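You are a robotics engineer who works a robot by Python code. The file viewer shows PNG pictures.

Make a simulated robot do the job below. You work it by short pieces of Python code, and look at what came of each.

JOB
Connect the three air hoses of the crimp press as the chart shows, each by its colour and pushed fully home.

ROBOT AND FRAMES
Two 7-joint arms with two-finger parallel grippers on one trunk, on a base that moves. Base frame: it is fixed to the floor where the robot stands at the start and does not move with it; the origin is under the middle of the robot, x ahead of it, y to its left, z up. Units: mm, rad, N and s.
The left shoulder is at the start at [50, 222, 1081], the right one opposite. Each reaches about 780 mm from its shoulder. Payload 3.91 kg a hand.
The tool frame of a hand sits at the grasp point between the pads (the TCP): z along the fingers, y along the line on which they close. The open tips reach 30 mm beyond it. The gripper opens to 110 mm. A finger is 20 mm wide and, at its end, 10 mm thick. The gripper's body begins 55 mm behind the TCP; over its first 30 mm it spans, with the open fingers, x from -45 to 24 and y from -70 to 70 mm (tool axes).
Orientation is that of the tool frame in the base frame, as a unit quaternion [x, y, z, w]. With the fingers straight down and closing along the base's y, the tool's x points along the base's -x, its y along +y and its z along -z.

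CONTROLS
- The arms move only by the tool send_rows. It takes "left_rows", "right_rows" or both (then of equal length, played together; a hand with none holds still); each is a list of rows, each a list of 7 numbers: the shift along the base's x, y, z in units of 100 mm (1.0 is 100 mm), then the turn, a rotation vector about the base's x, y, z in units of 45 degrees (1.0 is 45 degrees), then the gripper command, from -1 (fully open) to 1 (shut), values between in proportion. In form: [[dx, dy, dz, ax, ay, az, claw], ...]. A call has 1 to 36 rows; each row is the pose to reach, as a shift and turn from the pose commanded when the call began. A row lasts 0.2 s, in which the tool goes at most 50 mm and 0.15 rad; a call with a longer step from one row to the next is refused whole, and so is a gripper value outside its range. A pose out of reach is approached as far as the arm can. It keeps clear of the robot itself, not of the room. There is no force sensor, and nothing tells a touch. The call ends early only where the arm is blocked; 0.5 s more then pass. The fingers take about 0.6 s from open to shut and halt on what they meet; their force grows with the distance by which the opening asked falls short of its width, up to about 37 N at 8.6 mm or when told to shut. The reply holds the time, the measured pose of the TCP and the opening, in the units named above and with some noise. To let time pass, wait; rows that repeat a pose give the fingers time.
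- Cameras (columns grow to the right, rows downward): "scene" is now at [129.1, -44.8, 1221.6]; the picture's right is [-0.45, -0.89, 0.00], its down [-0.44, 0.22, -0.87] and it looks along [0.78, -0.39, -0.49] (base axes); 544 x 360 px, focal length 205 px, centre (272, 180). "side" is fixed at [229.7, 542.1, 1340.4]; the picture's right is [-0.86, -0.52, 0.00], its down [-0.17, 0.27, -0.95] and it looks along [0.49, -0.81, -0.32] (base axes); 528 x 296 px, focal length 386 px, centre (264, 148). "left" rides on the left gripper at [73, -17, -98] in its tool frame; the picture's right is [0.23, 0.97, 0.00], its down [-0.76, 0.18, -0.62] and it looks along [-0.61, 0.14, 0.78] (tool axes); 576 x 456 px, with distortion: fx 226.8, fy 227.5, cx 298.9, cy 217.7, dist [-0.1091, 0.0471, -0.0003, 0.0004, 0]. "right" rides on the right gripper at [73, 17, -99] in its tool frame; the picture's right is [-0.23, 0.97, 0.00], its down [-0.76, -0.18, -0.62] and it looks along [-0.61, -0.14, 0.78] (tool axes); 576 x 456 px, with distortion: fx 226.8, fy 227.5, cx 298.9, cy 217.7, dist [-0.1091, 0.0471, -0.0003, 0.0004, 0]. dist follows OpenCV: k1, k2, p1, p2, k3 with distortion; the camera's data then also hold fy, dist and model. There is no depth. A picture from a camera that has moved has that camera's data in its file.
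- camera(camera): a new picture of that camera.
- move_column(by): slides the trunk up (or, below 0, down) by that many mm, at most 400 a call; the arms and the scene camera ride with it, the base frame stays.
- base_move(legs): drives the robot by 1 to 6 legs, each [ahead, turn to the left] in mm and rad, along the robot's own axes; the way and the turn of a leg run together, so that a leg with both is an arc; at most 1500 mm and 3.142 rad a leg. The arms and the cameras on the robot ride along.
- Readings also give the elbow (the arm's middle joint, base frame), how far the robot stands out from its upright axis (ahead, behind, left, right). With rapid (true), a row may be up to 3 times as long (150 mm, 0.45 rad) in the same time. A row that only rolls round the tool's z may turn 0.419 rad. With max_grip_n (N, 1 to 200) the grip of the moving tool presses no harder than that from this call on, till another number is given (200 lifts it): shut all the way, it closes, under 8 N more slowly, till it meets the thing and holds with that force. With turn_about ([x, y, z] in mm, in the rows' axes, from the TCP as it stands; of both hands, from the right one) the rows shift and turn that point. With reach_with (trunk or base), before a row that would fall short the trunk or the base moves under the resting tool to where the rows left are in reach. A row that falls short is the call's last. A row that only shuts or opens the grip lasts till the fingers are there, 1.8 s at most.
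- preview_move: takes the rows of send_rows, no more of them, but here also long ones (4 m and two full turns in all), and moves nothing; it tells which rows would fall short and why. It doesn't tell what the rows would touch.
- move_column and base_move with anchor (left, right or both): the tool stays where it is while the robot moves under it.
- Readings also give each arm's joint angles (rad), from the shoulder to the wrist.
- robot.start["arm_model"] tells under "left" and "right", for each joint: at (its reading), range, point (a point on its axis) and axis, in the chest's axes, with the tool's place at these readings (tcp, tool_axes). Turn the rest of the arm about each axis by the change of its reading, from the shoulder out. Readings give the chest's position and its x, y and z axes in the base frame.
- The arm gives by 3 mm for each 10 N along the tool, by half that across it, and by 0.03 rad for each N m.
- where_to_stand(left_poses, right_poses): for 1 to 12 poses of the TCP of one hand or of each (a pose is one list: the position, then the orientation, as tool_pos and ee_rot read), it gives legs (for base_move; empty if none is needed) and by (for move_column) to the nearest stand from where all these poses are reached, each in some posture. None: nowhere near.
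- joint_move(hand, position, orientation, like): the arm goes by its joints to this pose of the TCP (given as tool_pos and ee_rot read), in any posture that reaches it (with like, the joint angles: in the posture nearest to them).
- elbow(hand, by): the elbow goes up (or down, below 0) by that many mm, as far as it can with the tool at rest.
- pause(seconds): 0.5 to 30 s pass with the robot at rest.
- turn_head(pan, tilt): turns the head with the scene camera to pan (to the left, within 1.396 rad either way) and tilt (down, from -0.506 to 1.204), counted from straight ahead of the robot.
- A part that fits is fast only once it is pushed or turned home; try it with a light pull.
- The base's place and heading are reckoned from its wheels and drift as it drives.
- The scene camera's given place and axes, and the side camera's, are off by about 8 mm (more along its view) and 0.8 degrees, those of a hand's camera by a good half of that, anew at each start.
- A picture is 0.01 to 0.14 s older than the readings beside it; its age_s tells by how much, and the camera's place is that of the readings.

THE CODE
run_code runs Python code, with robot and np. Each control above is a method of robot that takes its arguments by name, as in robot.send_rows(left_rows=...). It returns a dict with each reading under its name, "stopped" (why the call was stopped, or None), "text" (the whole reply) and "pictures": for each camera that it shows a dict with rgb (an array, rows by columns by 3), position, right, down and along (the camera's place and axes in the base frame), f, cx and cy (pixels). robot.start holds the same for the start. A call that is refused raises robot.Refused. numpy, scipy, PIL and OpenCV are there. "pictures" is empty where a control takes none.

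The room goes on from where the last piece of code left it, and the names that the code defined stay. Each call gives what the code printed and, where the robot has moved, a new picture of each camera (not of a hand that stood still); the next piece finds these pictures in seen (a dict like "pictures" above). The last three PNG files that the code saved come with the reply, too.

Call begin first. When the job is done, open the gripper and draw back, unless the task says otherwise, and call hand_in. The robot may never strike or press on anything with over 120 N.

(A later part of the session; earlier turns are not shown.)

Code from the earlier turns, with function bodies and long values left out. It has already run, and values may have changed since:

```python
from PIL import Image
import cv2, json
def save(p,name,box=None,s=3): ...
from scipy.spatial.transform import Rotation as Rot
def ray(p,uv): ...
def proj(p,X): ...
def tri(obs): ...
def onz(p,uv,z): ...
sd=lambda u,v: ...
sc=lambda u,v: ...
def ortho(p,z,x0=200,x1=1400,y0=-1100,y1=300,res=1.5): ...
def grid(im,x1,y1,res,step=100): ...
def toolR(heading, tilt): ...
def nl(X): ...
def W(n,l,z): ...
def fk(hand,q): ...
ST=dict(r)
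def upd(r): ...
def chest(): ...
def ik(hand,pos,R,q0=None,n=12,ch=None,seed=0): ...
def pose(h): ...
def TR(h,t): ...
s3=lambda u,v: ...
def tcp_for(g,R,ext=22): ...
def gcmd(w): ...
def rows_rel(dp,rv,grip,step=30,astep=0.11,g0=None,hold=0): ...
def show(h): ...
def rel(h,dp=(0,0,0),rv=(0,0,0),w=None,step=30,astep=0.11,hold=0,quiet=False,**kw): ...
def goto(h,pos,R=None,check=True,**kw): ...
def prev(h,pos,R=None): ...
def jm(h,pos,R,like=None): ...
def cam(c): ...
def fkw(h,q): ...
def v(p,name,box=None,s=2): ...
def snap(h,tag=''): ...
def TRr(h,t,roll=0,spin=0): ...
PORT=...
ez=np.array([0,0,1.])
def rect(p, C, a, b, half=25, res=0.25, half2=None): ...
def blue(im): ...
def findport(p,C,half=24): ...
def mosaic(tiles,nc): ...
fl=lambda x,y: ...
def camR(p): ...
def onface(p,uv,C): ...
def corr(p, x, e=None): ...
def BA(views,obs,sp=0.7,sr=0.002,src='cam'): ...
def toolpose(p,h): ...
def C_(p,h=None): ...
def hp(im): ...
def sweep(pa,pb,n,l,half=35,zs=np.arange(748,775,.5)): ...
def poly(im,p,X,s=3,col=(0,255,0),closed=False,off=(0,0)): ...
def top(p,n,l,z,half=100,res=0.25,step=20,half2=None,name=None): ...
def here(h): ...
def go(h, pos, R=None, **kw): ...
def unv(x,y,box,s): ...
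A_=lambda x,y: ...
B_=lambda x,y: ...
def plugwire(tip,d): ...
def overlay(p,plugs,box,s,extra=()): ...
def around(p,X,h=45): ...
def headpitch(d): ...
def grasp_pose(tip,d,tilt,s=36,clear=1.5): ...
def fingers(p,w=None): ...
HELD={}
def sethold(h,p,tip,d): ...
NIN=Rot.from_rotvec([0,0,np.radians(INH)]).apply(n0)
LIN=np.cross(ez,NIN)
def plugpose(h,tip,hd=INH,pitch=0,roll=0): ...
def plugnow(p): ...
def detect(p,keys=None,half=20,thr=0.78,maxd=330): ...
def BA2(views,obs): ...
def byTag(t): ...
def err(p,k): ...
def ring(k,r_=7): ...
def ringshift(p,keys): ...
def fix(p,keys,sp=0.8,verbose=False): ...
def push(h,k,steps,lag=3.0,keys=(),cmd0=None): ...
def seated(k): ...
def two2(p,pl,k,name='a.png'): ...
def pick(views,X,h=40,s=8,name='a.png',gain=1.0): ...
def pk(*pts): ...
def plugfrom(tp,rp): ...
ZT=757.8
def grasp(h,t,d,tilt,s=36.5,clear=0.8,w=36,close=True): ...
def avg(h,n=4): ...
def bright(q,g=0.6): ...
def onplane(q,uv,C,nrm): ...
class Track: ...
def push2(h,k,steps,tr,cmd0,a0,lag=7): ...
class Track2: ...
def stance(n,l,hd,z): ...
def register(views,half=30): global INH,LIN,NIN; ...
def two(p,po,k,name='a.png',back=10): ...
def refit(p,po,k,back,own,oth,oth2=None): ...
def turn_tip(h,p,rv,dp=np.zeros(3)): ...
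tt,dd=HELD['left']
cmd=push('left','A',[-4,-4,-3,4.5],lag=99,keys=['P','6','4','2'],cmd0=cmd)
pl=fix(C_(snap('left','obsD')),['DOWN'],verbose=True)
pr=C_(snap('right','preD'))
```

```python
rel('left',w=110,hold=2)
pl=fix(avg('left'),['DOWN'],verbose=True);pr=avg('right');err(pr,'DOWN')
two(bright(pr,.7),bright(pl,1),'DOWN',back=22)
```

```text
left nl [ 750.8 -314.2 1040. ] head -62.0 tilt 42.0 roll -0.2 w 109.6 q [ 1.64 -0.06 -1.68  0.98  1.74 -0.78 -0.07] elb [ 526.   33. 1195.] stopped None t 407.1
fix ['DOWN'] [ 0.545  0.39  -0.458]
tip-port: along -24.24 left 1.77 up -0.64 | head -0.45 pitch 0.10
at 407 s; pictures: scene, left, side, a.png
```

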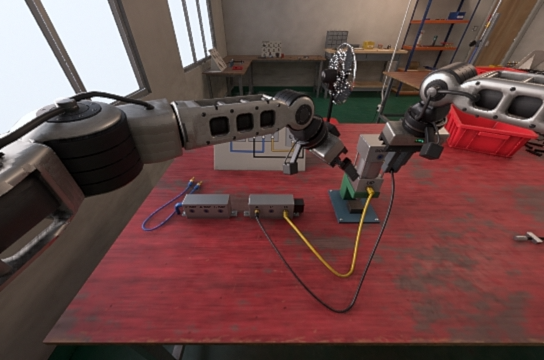

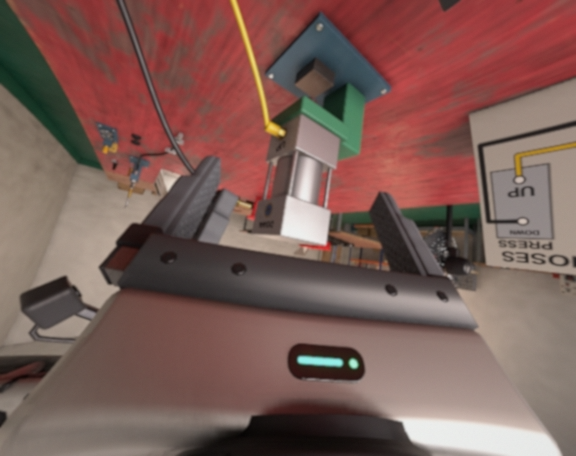

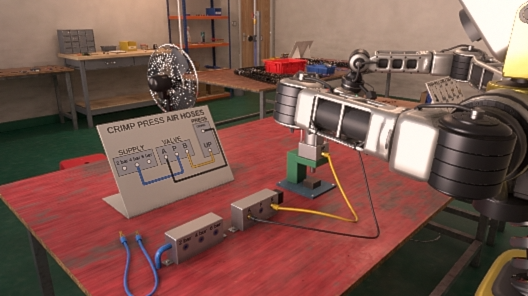

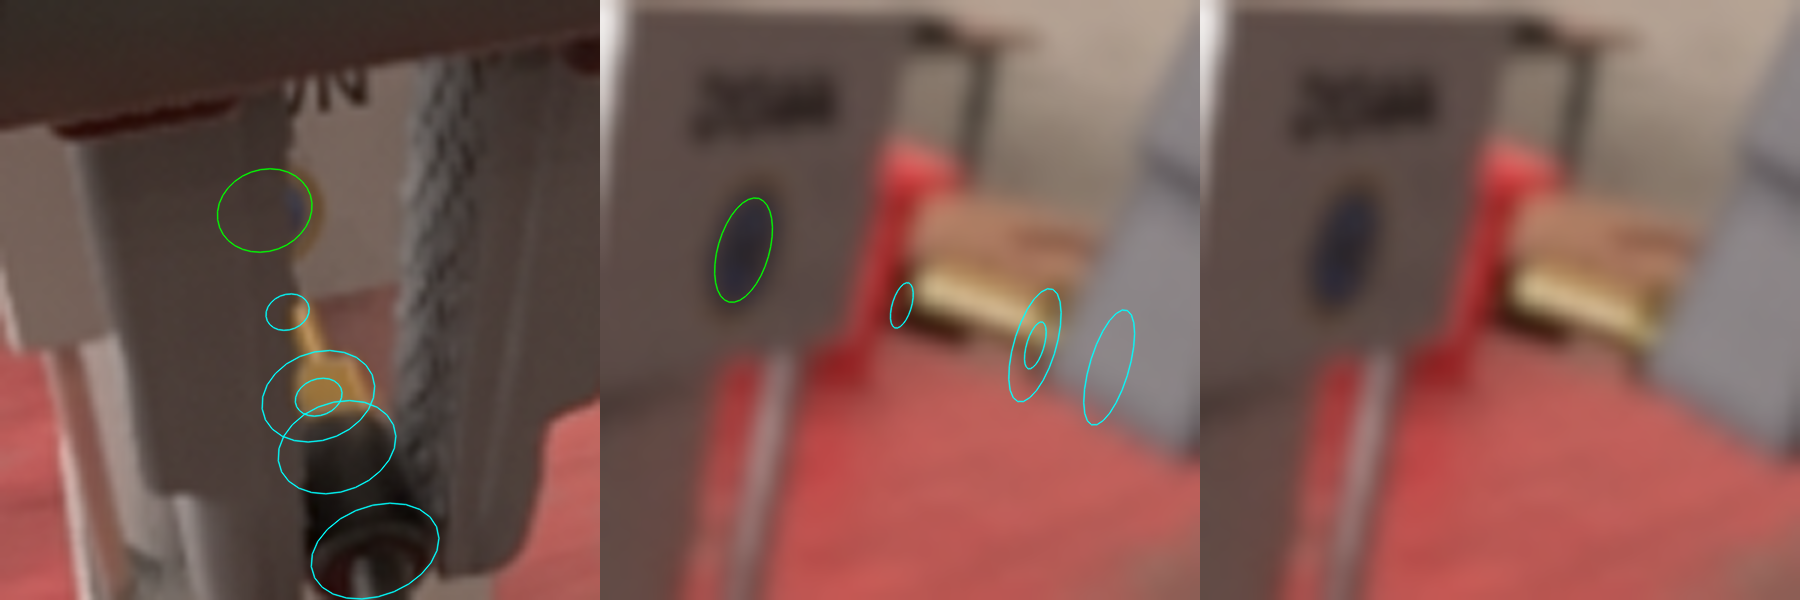

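```python
refit(pr,pl,'DOWN',22,(286,307),(914,286),(1047,325))
e=err(pr,'DOWN')
rel('right',(-7-e[0])*NIN-(e[1]-.5)*LIN-e[2]*ez,step=5,hold=1,quiet=True)
upd(robot.pause(seconds=.5))
pl=fix(avg('left'),['DOWN'],verbose=True);pr=avg('right');err(pr,'DOWN')
two(bright(pr,.7),bright(pl,1),'DOWN')
```

```text
old [-35.576   0.     36.618] new [-34.653   0.413  33.79 ] miss [0.416 0.416]
tilt old 14.5 new 14.5 17.78054757671273
tip-port: along -25.85 left 2.18 up 1.86 | head -0.45 pitch 0.10
fix ['DOWN'] [ 0.383  0.304 -0.463]
tip-port: along -6.20 left -0.69 up -0.10 | head -0.58 pitch 0.15
at 409 s; pictures: scene, right, side, a.png
```

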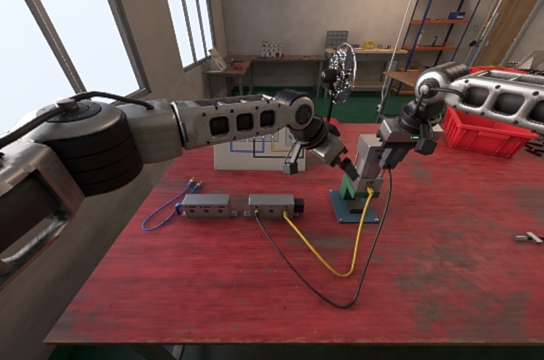

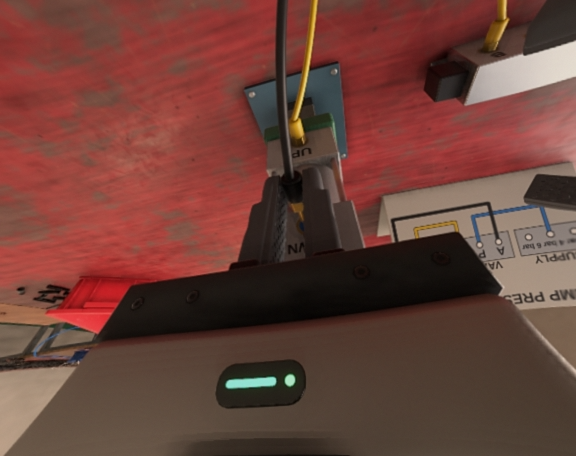

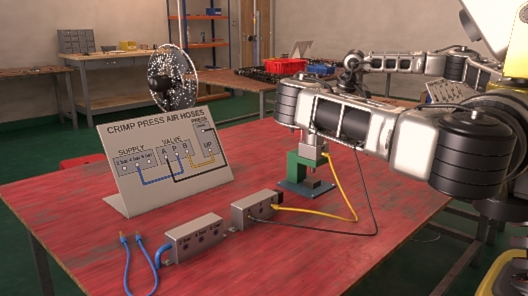

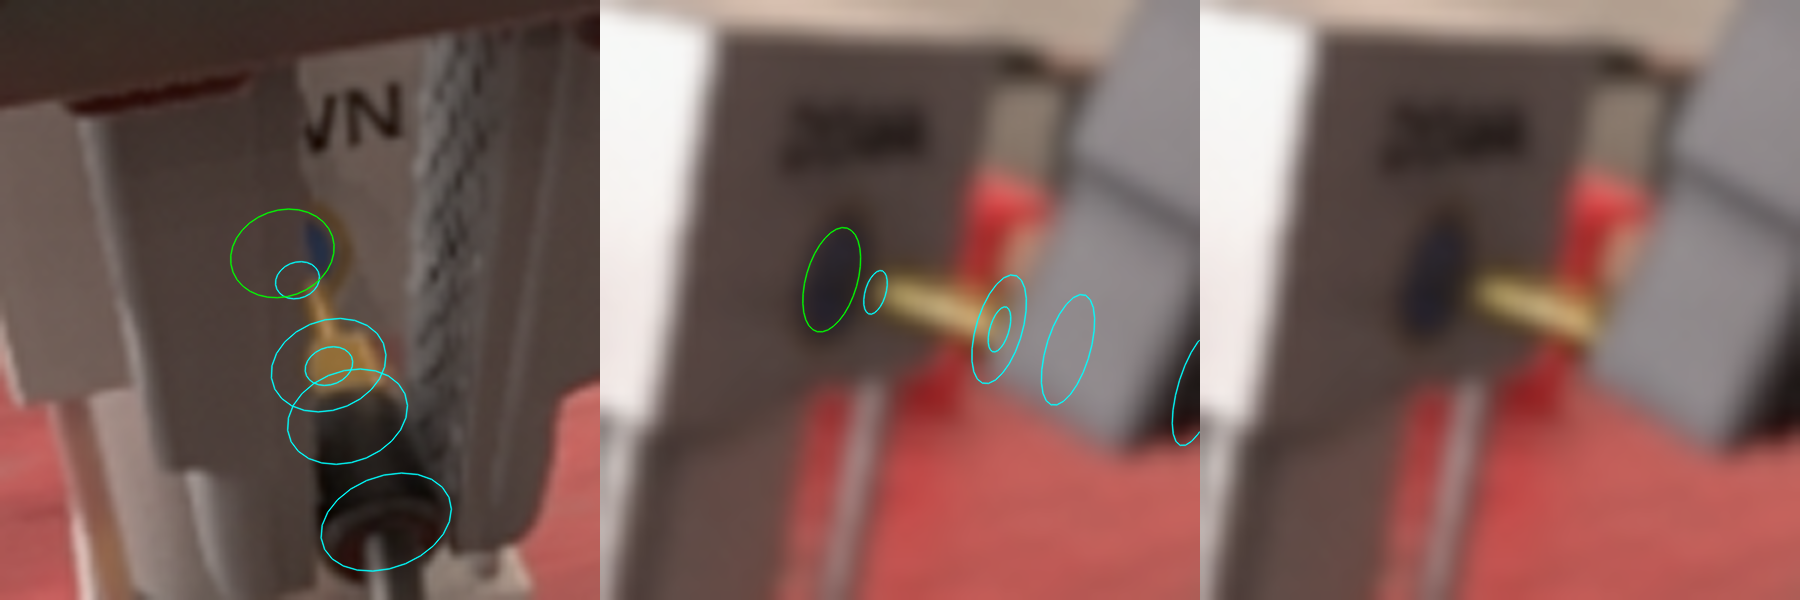

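```python
rel('right',0.2*LIN+4*NIN-0.2*ez,step=2,quiet=True,hold=1)
tr=Track2('right',PORT['DOWN']+19*ez-10*LIN,4)
cmd=push2('right','DOWN',[3,3,3,3,3,3,3,2,2,2,2],tr,-3.0,-3.0,lag=8.5)
pl=avg('left');pr=avg('right');two(bright(pr,.7),bright(pl,1),'DOWN')
```

```text
cmd 0.0 tracked -0.7 (dz -0.4, 0.99) w 13.4 tip-port: along 0.66 left -1.33 up -1.97 | head -0.66 pitch 0.09
cmd 3.0 tracked 2.1 (dz -1.6, 0.97) w 13.4 tip-port: along 2.57 left 0.02 up -0.66 | head -0.47 pitch -0.10
cmd 6.0 tracked 5.6 (dz -2.5, 0.94) w 13.4 tip-port: along 6.34 left -0.02 up -0.33 | head -0.45 pitch -0.09
cmd 9.0 tracked 6.9 (dz -2.7, 0.87) w 13.4 tip-port: along 6.62 left 0.02 up -0.35 | head -0.46 pitch -0.19
cmd 12.0 tracked 12.0 (dz -2.1, 0.64) w 13.4 tip-port: along 10.66 left 0.52 up -0.87 | head -0.44 pitch -0.19
cmd 15.0 tracked 16.0 (dz -1.1, 0.55) w 13.4 tip-port: along 11.07 left 0.22 up -0.21 | head -0.39 pitch -0.49
cmd 18.0 tracked 16.9 (dz -0.9, 0.54) w 13.4 tip-port: along 13.57 left -0.12 up -0.56 | head -0.49 pitch -0.74
cmd 20.0 tracked 16.5 (dz -1.4, 0.47) w 13.4 tip-port: along 13.69 left 1.67 up -0.23 | head -0.40 pitch -0.98
cmd 22.0 tracked 15.8 (dz 1.3, 0.39) w 13.4 tip-port: along 16.67 left 0.97 up 0.36 | head -0.38 pitch -0.96
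cmd 24.0 tracked 17.7 (dz 1.1, 0.38) w 13.4 tip-port: along 16.70 left 0.44 up -0.57 | head -0.50 pitch -1.13
cmd 26.0 tracked 18.0 (dz 1.1, 0.36) w 13.4 tip-port: along 17.48 left 1.68 up -0.36 | head -0.40 pitch -1.31
at 417 s; pictures: scene, right, side, b.png, a.png
```

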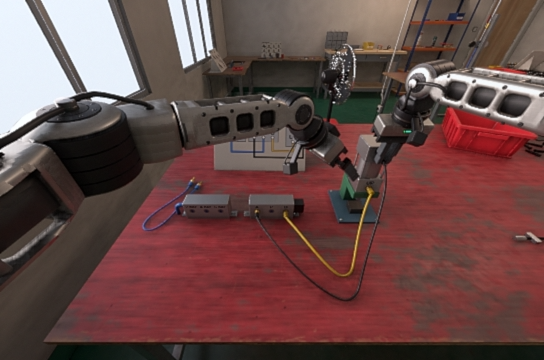

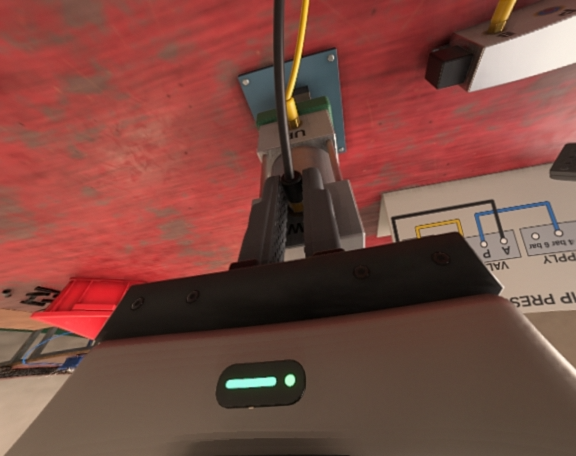

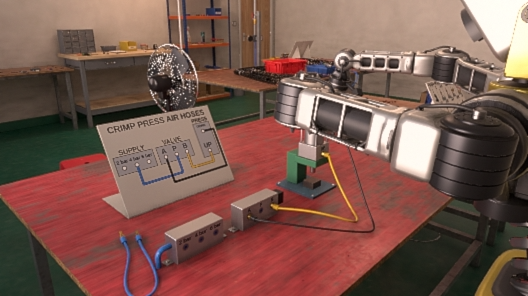

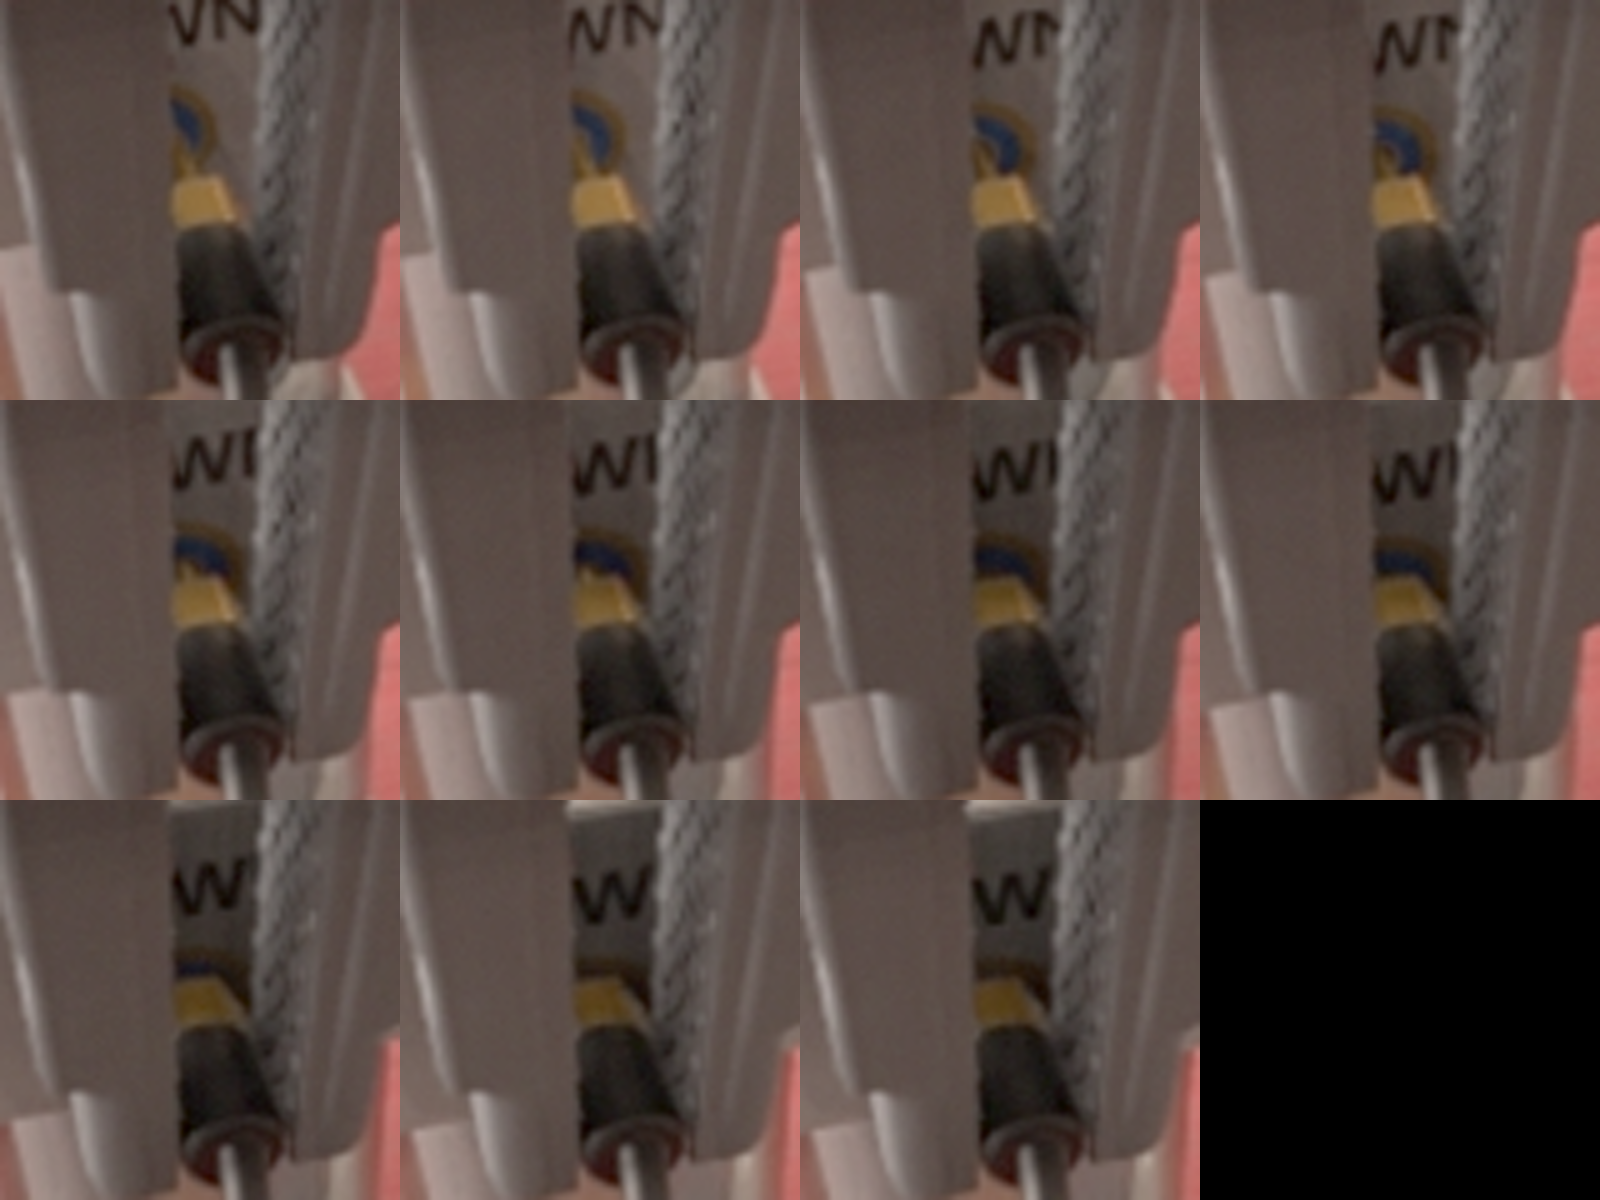

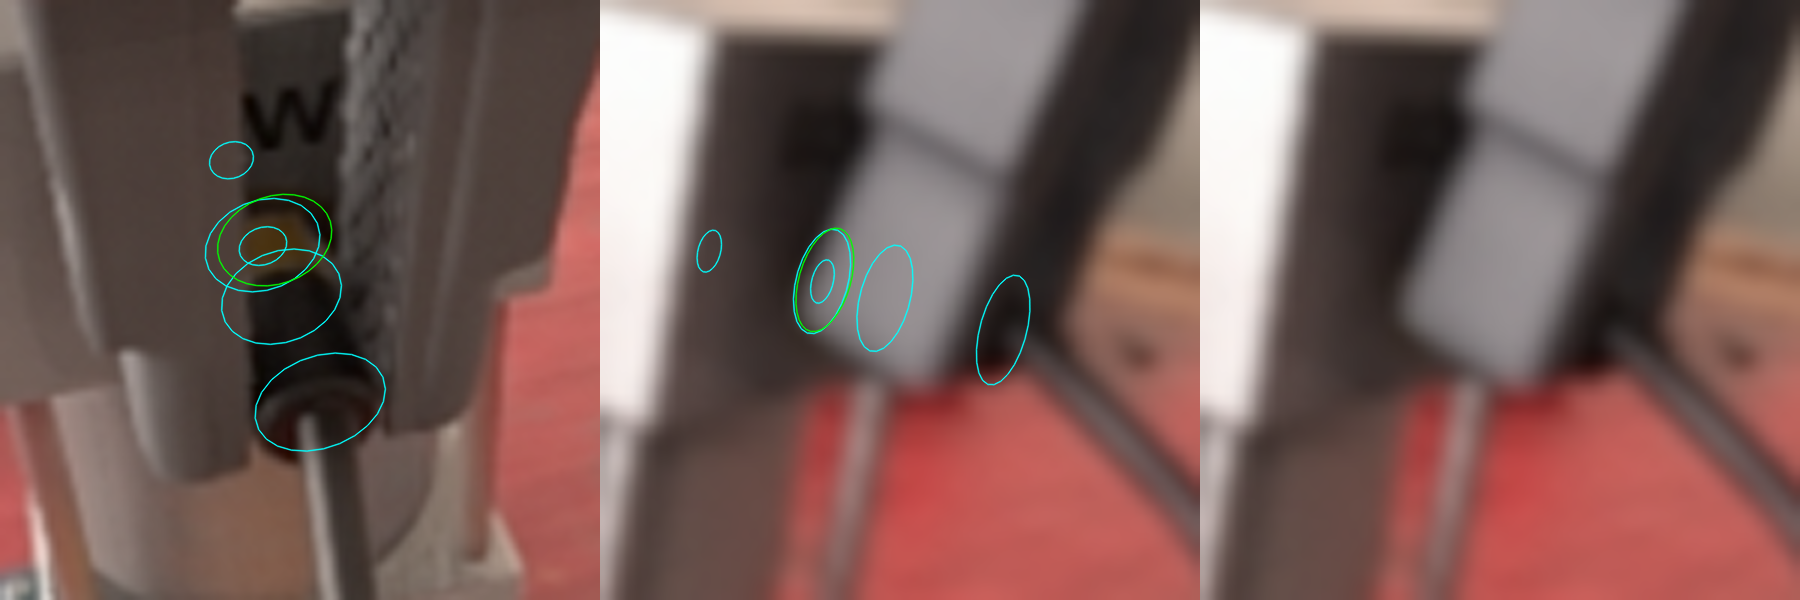

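```python
tr=Track2('right',PORT['DOWN']+20*ez-4*LIN,4)
cmd=push2('right','DOWN',[1.5,-4,-4,-3,-2.5,4.5],tr,cmd,17.5,lag=99)
```

```text
cmd 27.5 tracked 17.5 (dz 0.0, 1.00) w 13.4 tip-port: along 17.50 left 1.66 up -0.37 | head -0.45 pitch -1.40
cmd 23.5 tracked 17.5 (dz 0.1, 0.99) w 13.4 tip-port: along 18.23 left -0.02 up -0.06 | head -0.53 pitch -1.01
cmd 19.5 tracked 17.3 (dz 0.2, 0.98) w 13.4 tip-port: along 18.56 left -0.34 up 0.10 | head -0.50 pitch -0.55
cmd 16.5 tracked 16.8 (dz 0.2, 0.97) w 13.4 tip-port: along 18.34 left 0.46 up 0.24 | head -0.59 pitch 0.12
cmd 14.0 tracked 16.6 (dz 0.1, 0.97) w 13.4 tip-port: along 17.47 left 0.26 up 1.09 | head -0.57 pitch 0.60
cmd 18.5 tracked 16.8 (dz 0.2, 0.97) w 13.4 tip-port: along 17.71 left 0.63 up 1.55 | head -0.64 pitch 0.05
at 421 s; pictures: scene, side, b.png
```

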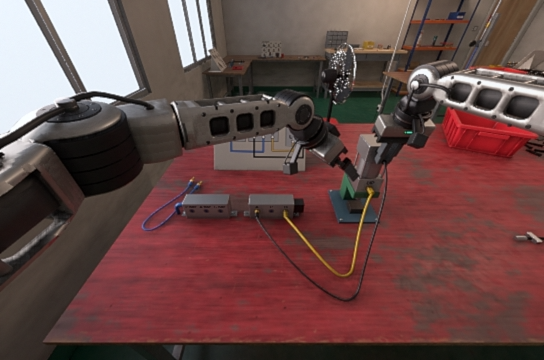

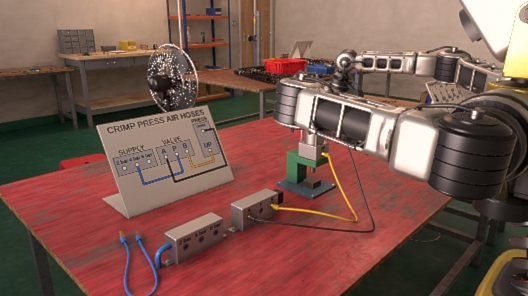

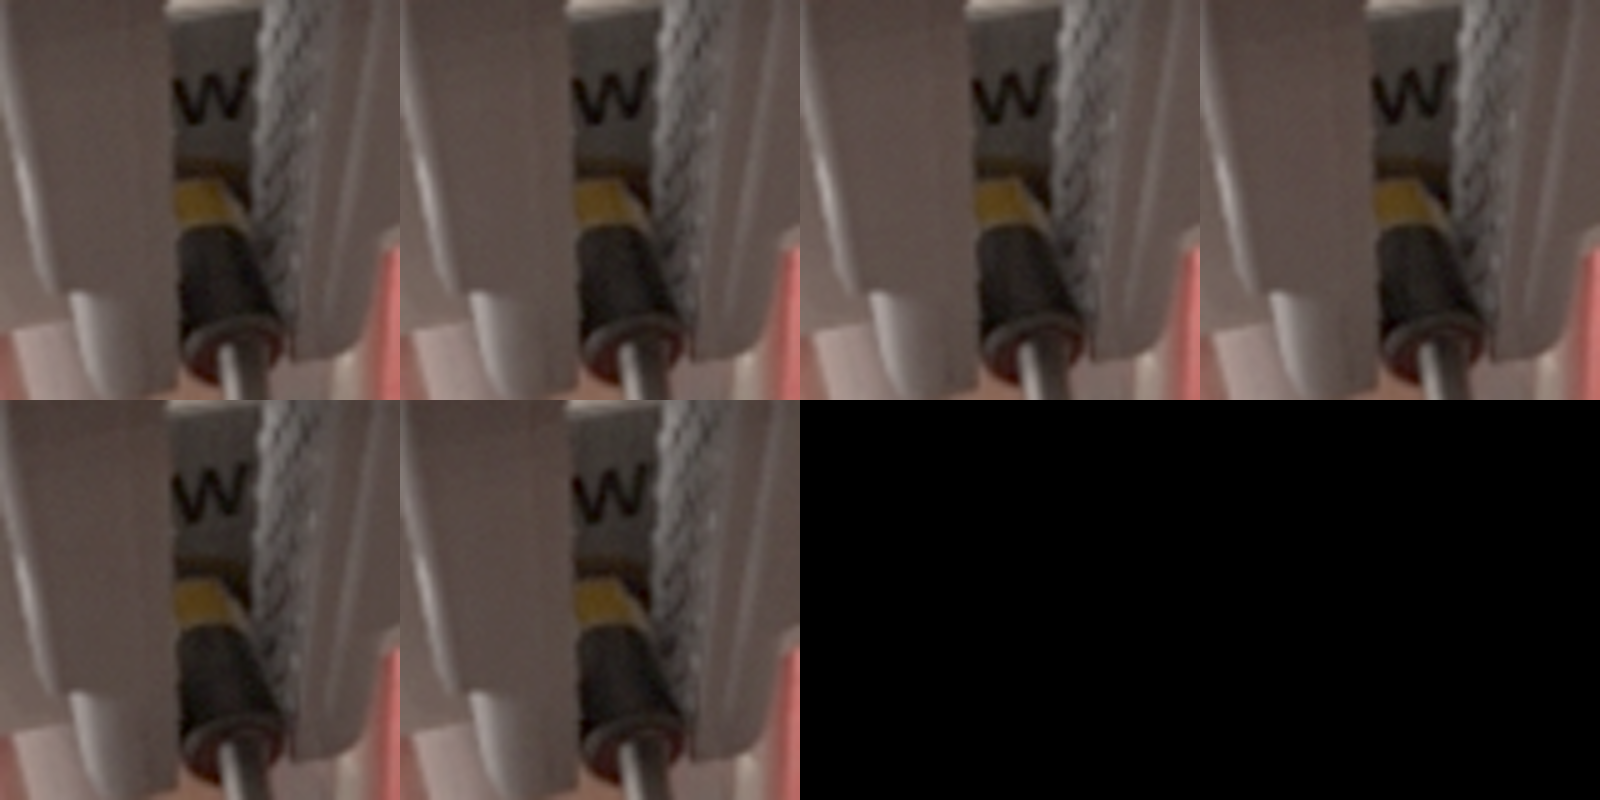

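```python
rel('right',w=32,hold=2)
rel('right',-15*NIN+50*ez,step=10)
pl=avg('left');pr=avg('right');two2(bright(pr,.7),bright(pl,.8),'DOWN')
go('right',W(660,-540,1130),TR(0,20),step=30)
go('left',W(720,-150,1040),TR(-30,30),step=35)
go('left',W(790,200,930),TR(0,15),step=35)
p=C_(snap('left','blueB'));top(p,860,190,ZT+3,160,.4,20,name='b.png')
```

```text
right nl [ 788.6 -467.8 1034.8] head -0.7 tilt 14.7 roll 0.2 w 32.4 q [ 1.74  0.73 -1.74  1.12 -1.53  1.34 -2.74] elb [ 465. -556. 1212.] stopped None t 422.1
right nl [ 773.  -466.8 1084. ] head -0.7 tilt 14.7 roll 0.3 w 32.4 q [ 1.83  0.76 -1.71  1.18 -1.52  1.44 -2.72] elb [ 456. -565. 1234.] stopped None t 423.8
right nl [ 659.1 -536.9 1130.8] head -0.3 tilt 19.9 roll 0.2 w 32.4 q [ 2.    1.23 -1.67  1.69 -1.55  1.54 -2.68] elb [ 340. -646. 1227.] stopped None t 425.3
left nl [ 721.4 -150.9 1040.1] head -29.9 tilt 30.1 roll -0.1 w 109.6 q [ 1.89  0.32 -1.91  1.56  1.51 -0.94  0.8 ] elb [ 509.  147. 1262.] stopped None t 427.0
left nl [789.  201.1 929.2] head -0.3 tilt 15.2 roll -0.0 w 109.6 q [ 1.67  0.72 -2.03  1.04  1.76 -1.02  0.29] elb [ 467.  253. 1190.] stopped None t 429.6
at 430 s; pictures: scene, right, left, side, a.png, b.png
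```

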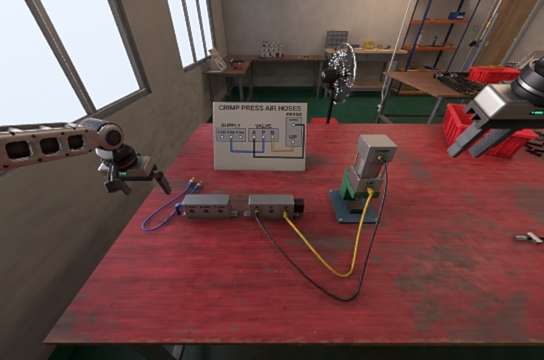

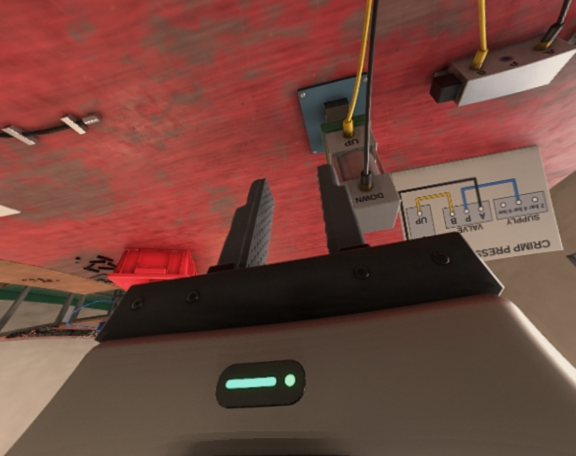

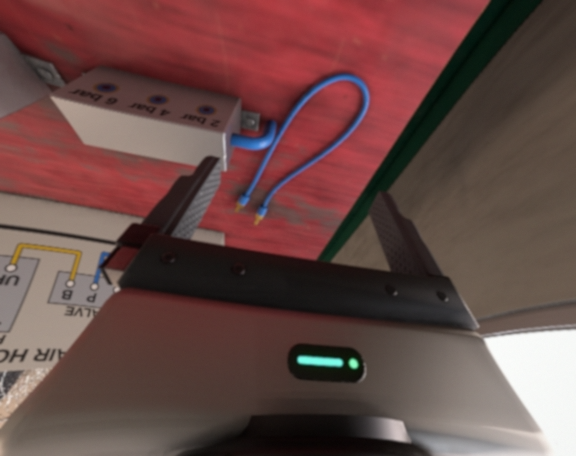

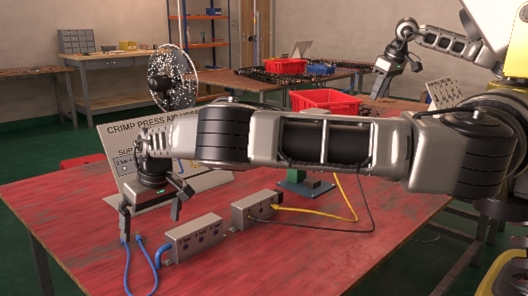

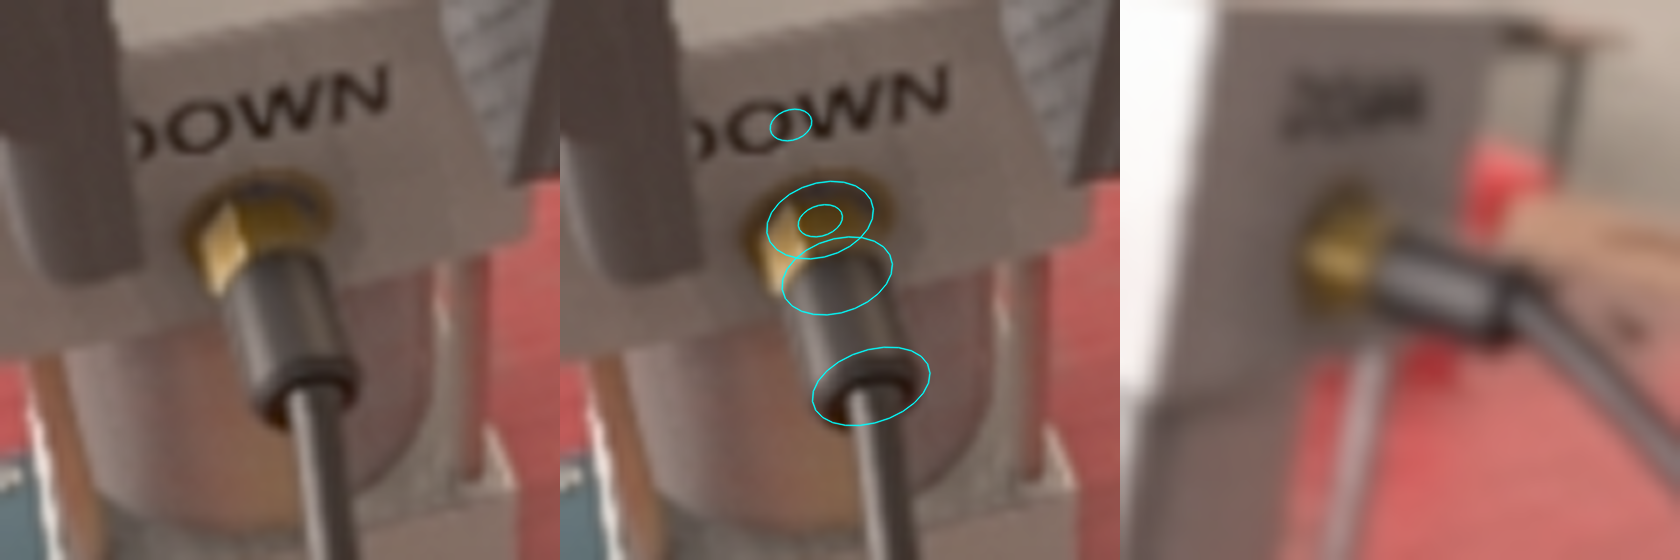

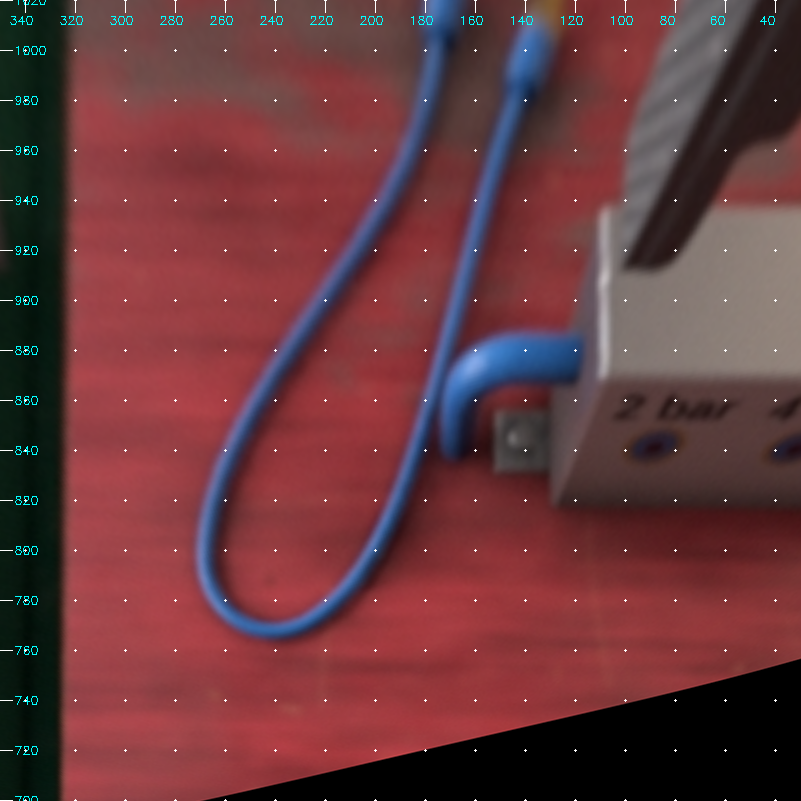

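```python
go('right',W(600,-580,1200),TR(0,20),step=30)
go('left',W(760,235,1020),TR(-45,5),step=35)
r=upd(robot.move_column(by=-135));print(nl(r['chest position']))
go('left',W(768,242,830),TR(-90,0),w=34,step=25)
p=C_(snap('left','blueC'));top(p,790,240,ZT+3,60,.2,20,name='a.png')
```

```text
right nl [ 600.8 -579.8 1202.3] head 0.1 tilt 19.9 roll 0.1 w 32.4 q [ 2.14  1.34 -1.55  1.68 -1.49  1.8  -2.79] elb [ 303. -657. 1227.] stopped None t 431.4
left nl [ 760.   233.7 1020.5] head -45.4 tilt 4.8 roll -0.4 w 109.6 q [ 1.8   0.72 -1.96  0.87  1.91 -1.44 -0.7 ] elb [ 462.  259. 1223.] stopped None t 433.4
[ 181.996 -150.421 1046.5  ]
left nl [766.8 241.7 829.6] head -90.2 tilt 0.1 roll 0.3 w 33.6 q [ 1.62  0.64 -1.86  0.72  1.79 -1.43 -1.52] elb [ 482.  234. 1054.] stopped None t 438.0
at 439 s; pictures: scene, right, left, side, a.png
```

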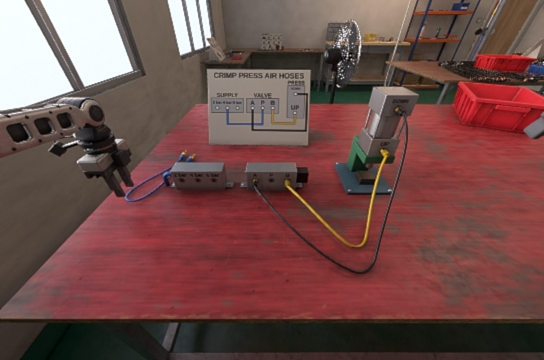

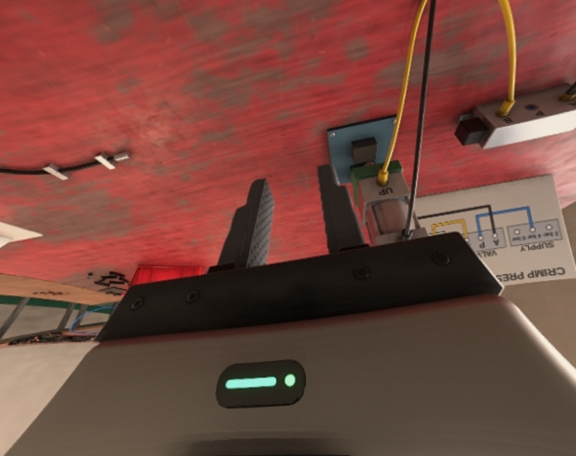

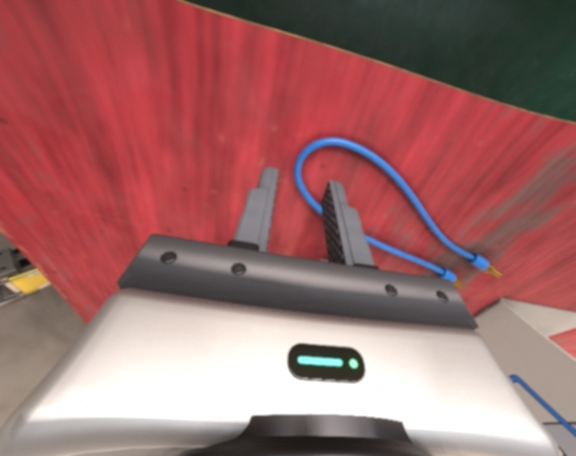

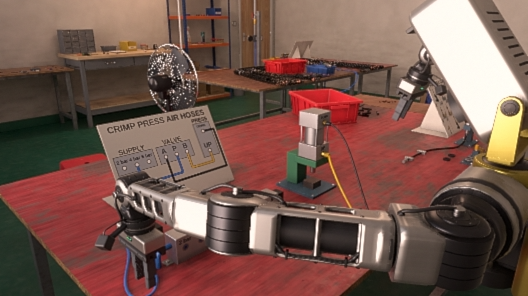

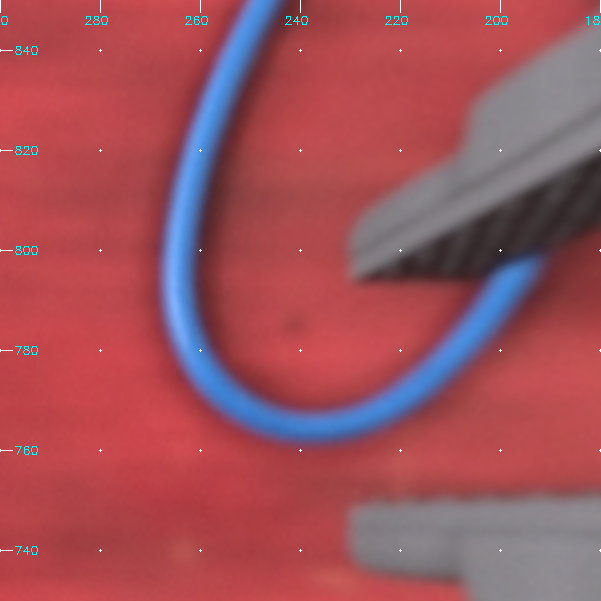

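```python
go('left',W(766,238,800),TR(-90,0),w=30,step=12)
go('left',W(766,238,ZT+30.5),TR(-90,0),step=6)
rel('left',w=0,hold=3,max_grip_n=15)
if ST['left_width']>3:
    rel('left',[0,0,25],step=10,quiet=True)
    go('left',W(700,250,830),TR(-72,0),step=12,astep=.06)
    s1=cam('scene');save(s1,'a.png',(60,120,300,280),4)
```

```text
left nl [768.1 239.7 800.7] head -90.1 tilt 0.1 roll -0.4 w 30.6 q [ 1.57  0.61 -1.89  0.67  1.82 -1.38 -1.54] elb [ 485.  229. 1042.] stopped None t 439.6
left nl [766.4 240.4 790.1] head -89.9 tilt 0.1 roll -0.2 w 30.4 q [ 1.54  0.61 -1.88  0.66  1.82 -1.36 -1.54] elb [ 483.  228. 1038.] stopped None t 440.4
left nl [765.4 240.  789.9] head -90.2 tilt -0.0 roll 0.2 w 5.6 q [ 1.55  0.62 -1.88  0.68  1.81 -1.35 -1.54] elb [ 482.  231. 1039.] stopped None t 442.6
left nl [700.6 248.3 831.5] head -72.0 tilt 0.1 roll -0.2 w 5.5 q [ 1.72  0.93 -1.93  1.22  1.74 -1.39 -1.01] elb [ 421.  298. 1069.] stopped None t 445.2
at 445 s; pictures: scene, left, side, a.png
```

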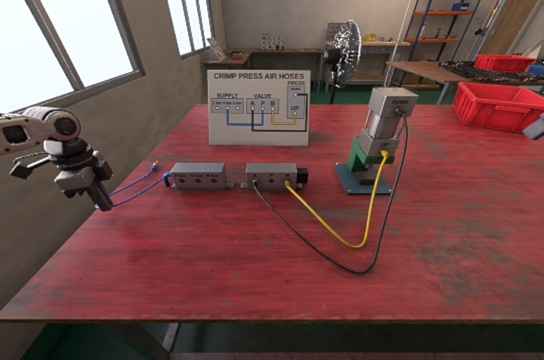

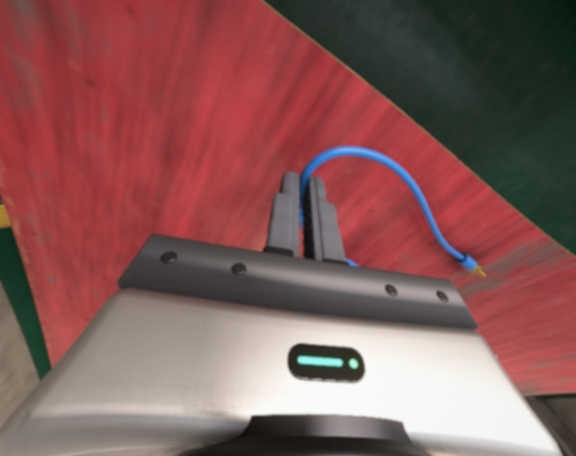

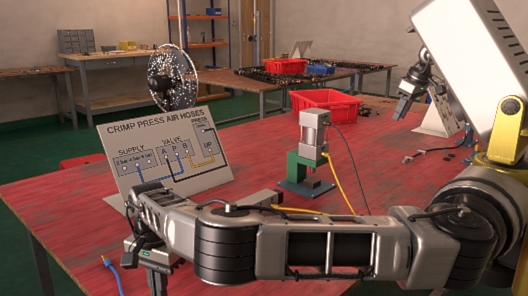

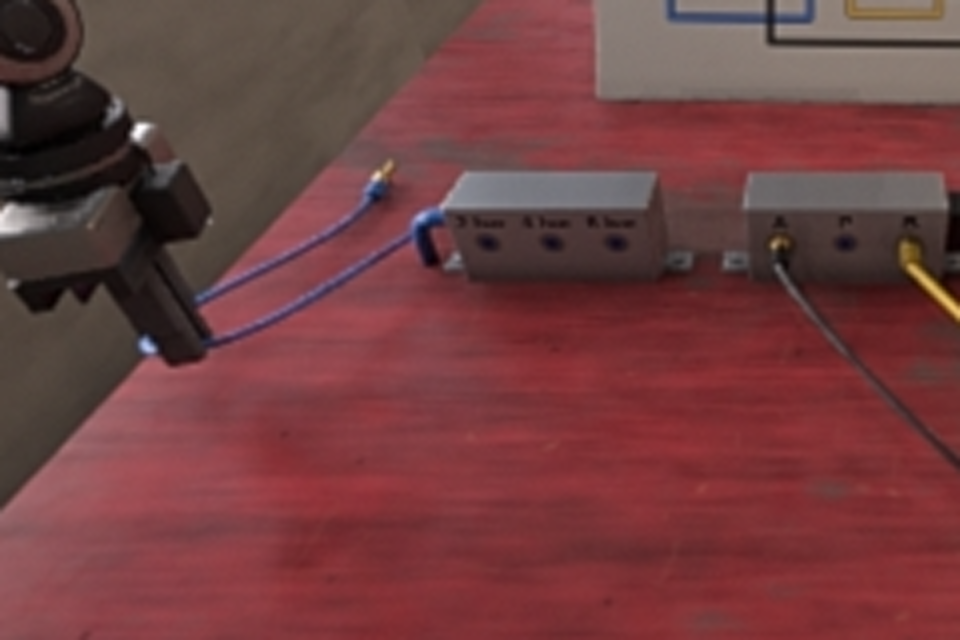

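```python
go('left',W(610,245,830),TR(-74,0),step=10)
s1=cam('scene')
go('left',W(525,215,820),TR(-78,0),step=10)
s2=cam('scene')
Image.fromarray(np.hstack([cv2.resize(s['rgb'][130:330,20:260],None,fx=3.5,fy=3.5,interpolation=cv2.INTER_CUBIC) for s in(s1,s2)])).save('a.png')
```

```text
left nl [609.  246.  832.2] head -73.9 tilt -0.3 roll 0.0 w 5.5 q [ 1.86  1.24 -2.    1.7   1.64 -1.4  -0.86] elb [ 343.  349. 1068.] stopped None t 447.7
left nl [525.6 215.8 820.1] head -78.2 tilt 0.3 roll 0.2 w 5.5 q [ 1.84  1.46 -1.98  2.09  1.53 -1.43 -0.75] elb [ 281.  368. 1051.] stopped None t 450.1
at 450 s; pictures: scene, left, side, a.png
```

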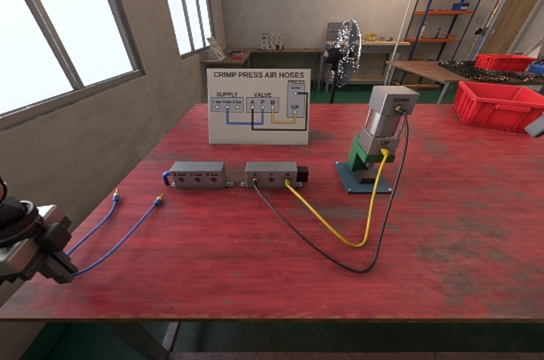

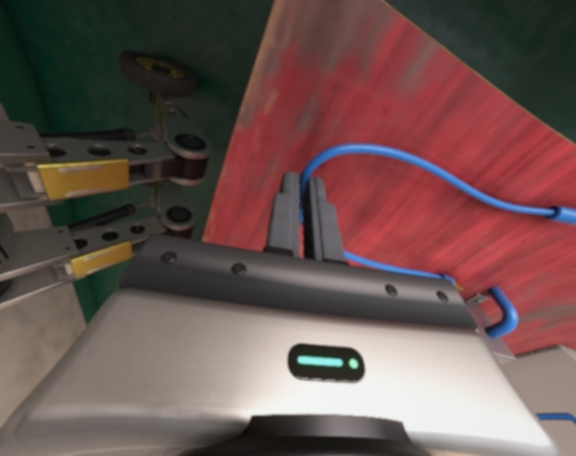

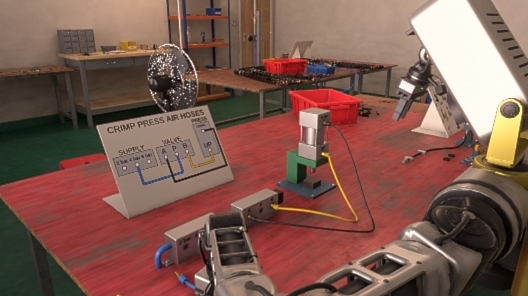

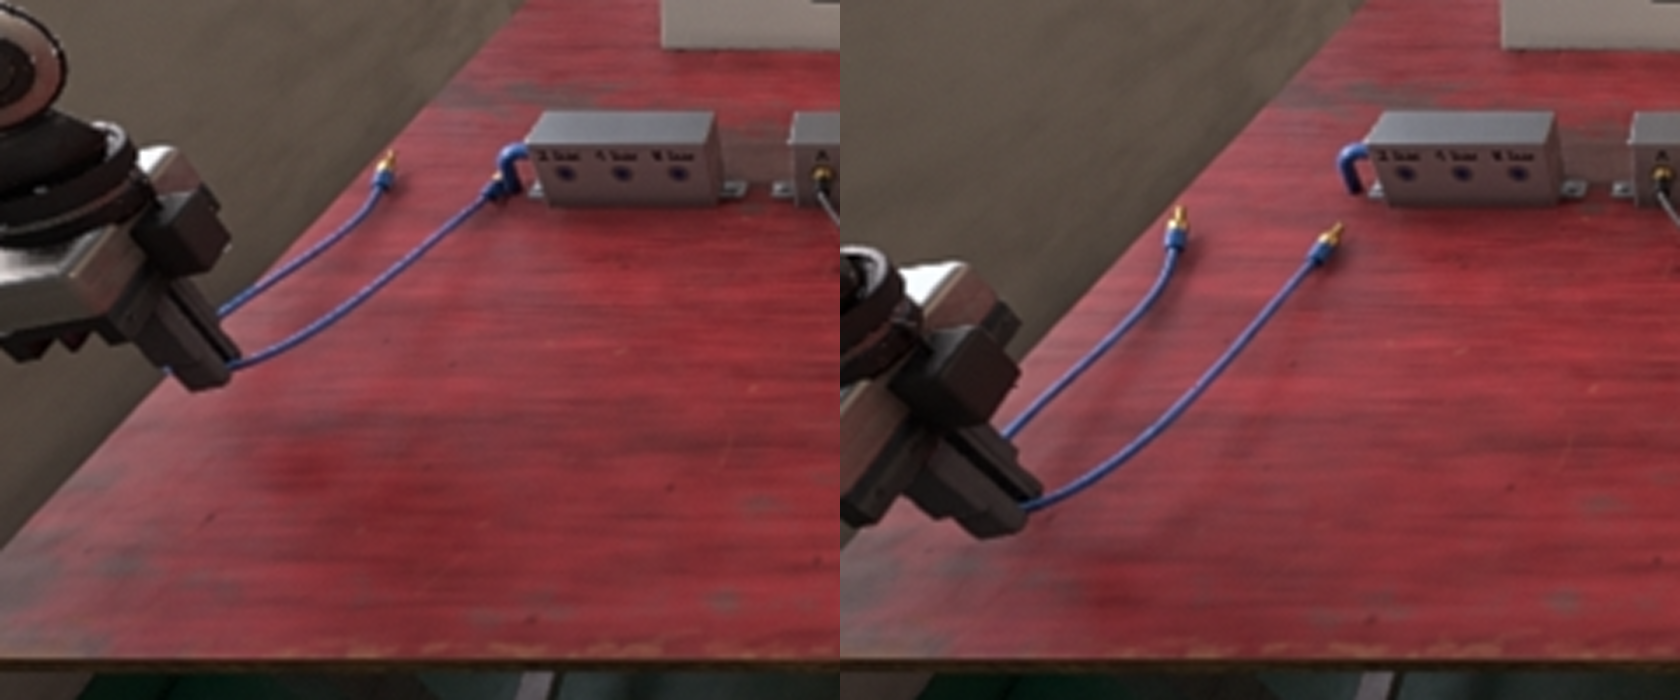

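```python
go('left',W(505,50,810),TR(-84,0),step=10)
go('left',W(505,50,ZT+31),TR(-84,0),step=8)
rel('left',w=30,hold=2,max_grip_n=200)
rel('left',[0,0,80],step=20,quiet=True)
go('left',W(690,130,900),TR(0,10),w=70,step=30)
p=C_(snap('left','blueD'));top(p,700,120,ZT+7,150,.35,20,name='a.png')
```

```text
left nl [504.6  50.9 810.6] head -84.3 tilt -0.3 roll 0.1 w 5.5 q [ 1.8   0.99 -2.    2.29  1.51 -1.32 -0.19] elb [ 406.  310. 1073.] stopped None t 453.9
left nl [505.9  51.  789.8] head -84.3 tilt -0.2 roll -0.0 w 5.5 q [ 1.74  0.97 -2.02  2.28  1.44 -1.28 -0.17] elb [ 413.  308. 1068.] stopped None t 455.7
left nl [506.4  50.9 789.8] head -83.6 tilt -0.2 roll -0.0 w 30.5 q [ 1.74  0.97 -2.02  2.27  1.44 -1.28 -0.17] elb [ 410.  309. 1068.] stopped None t 457.0
left nl [689.8 131.1 899.7] head -0.5 tilt 10.3 roll -0.2 w 69.4 q [ 1.92  0.91 -1.91  1.63  1.67 -1.36  0.68] elb [ 418.  296. 1104.] stopped None t 461.5
at 462 s; pictures: scene, left, side, a.png
```

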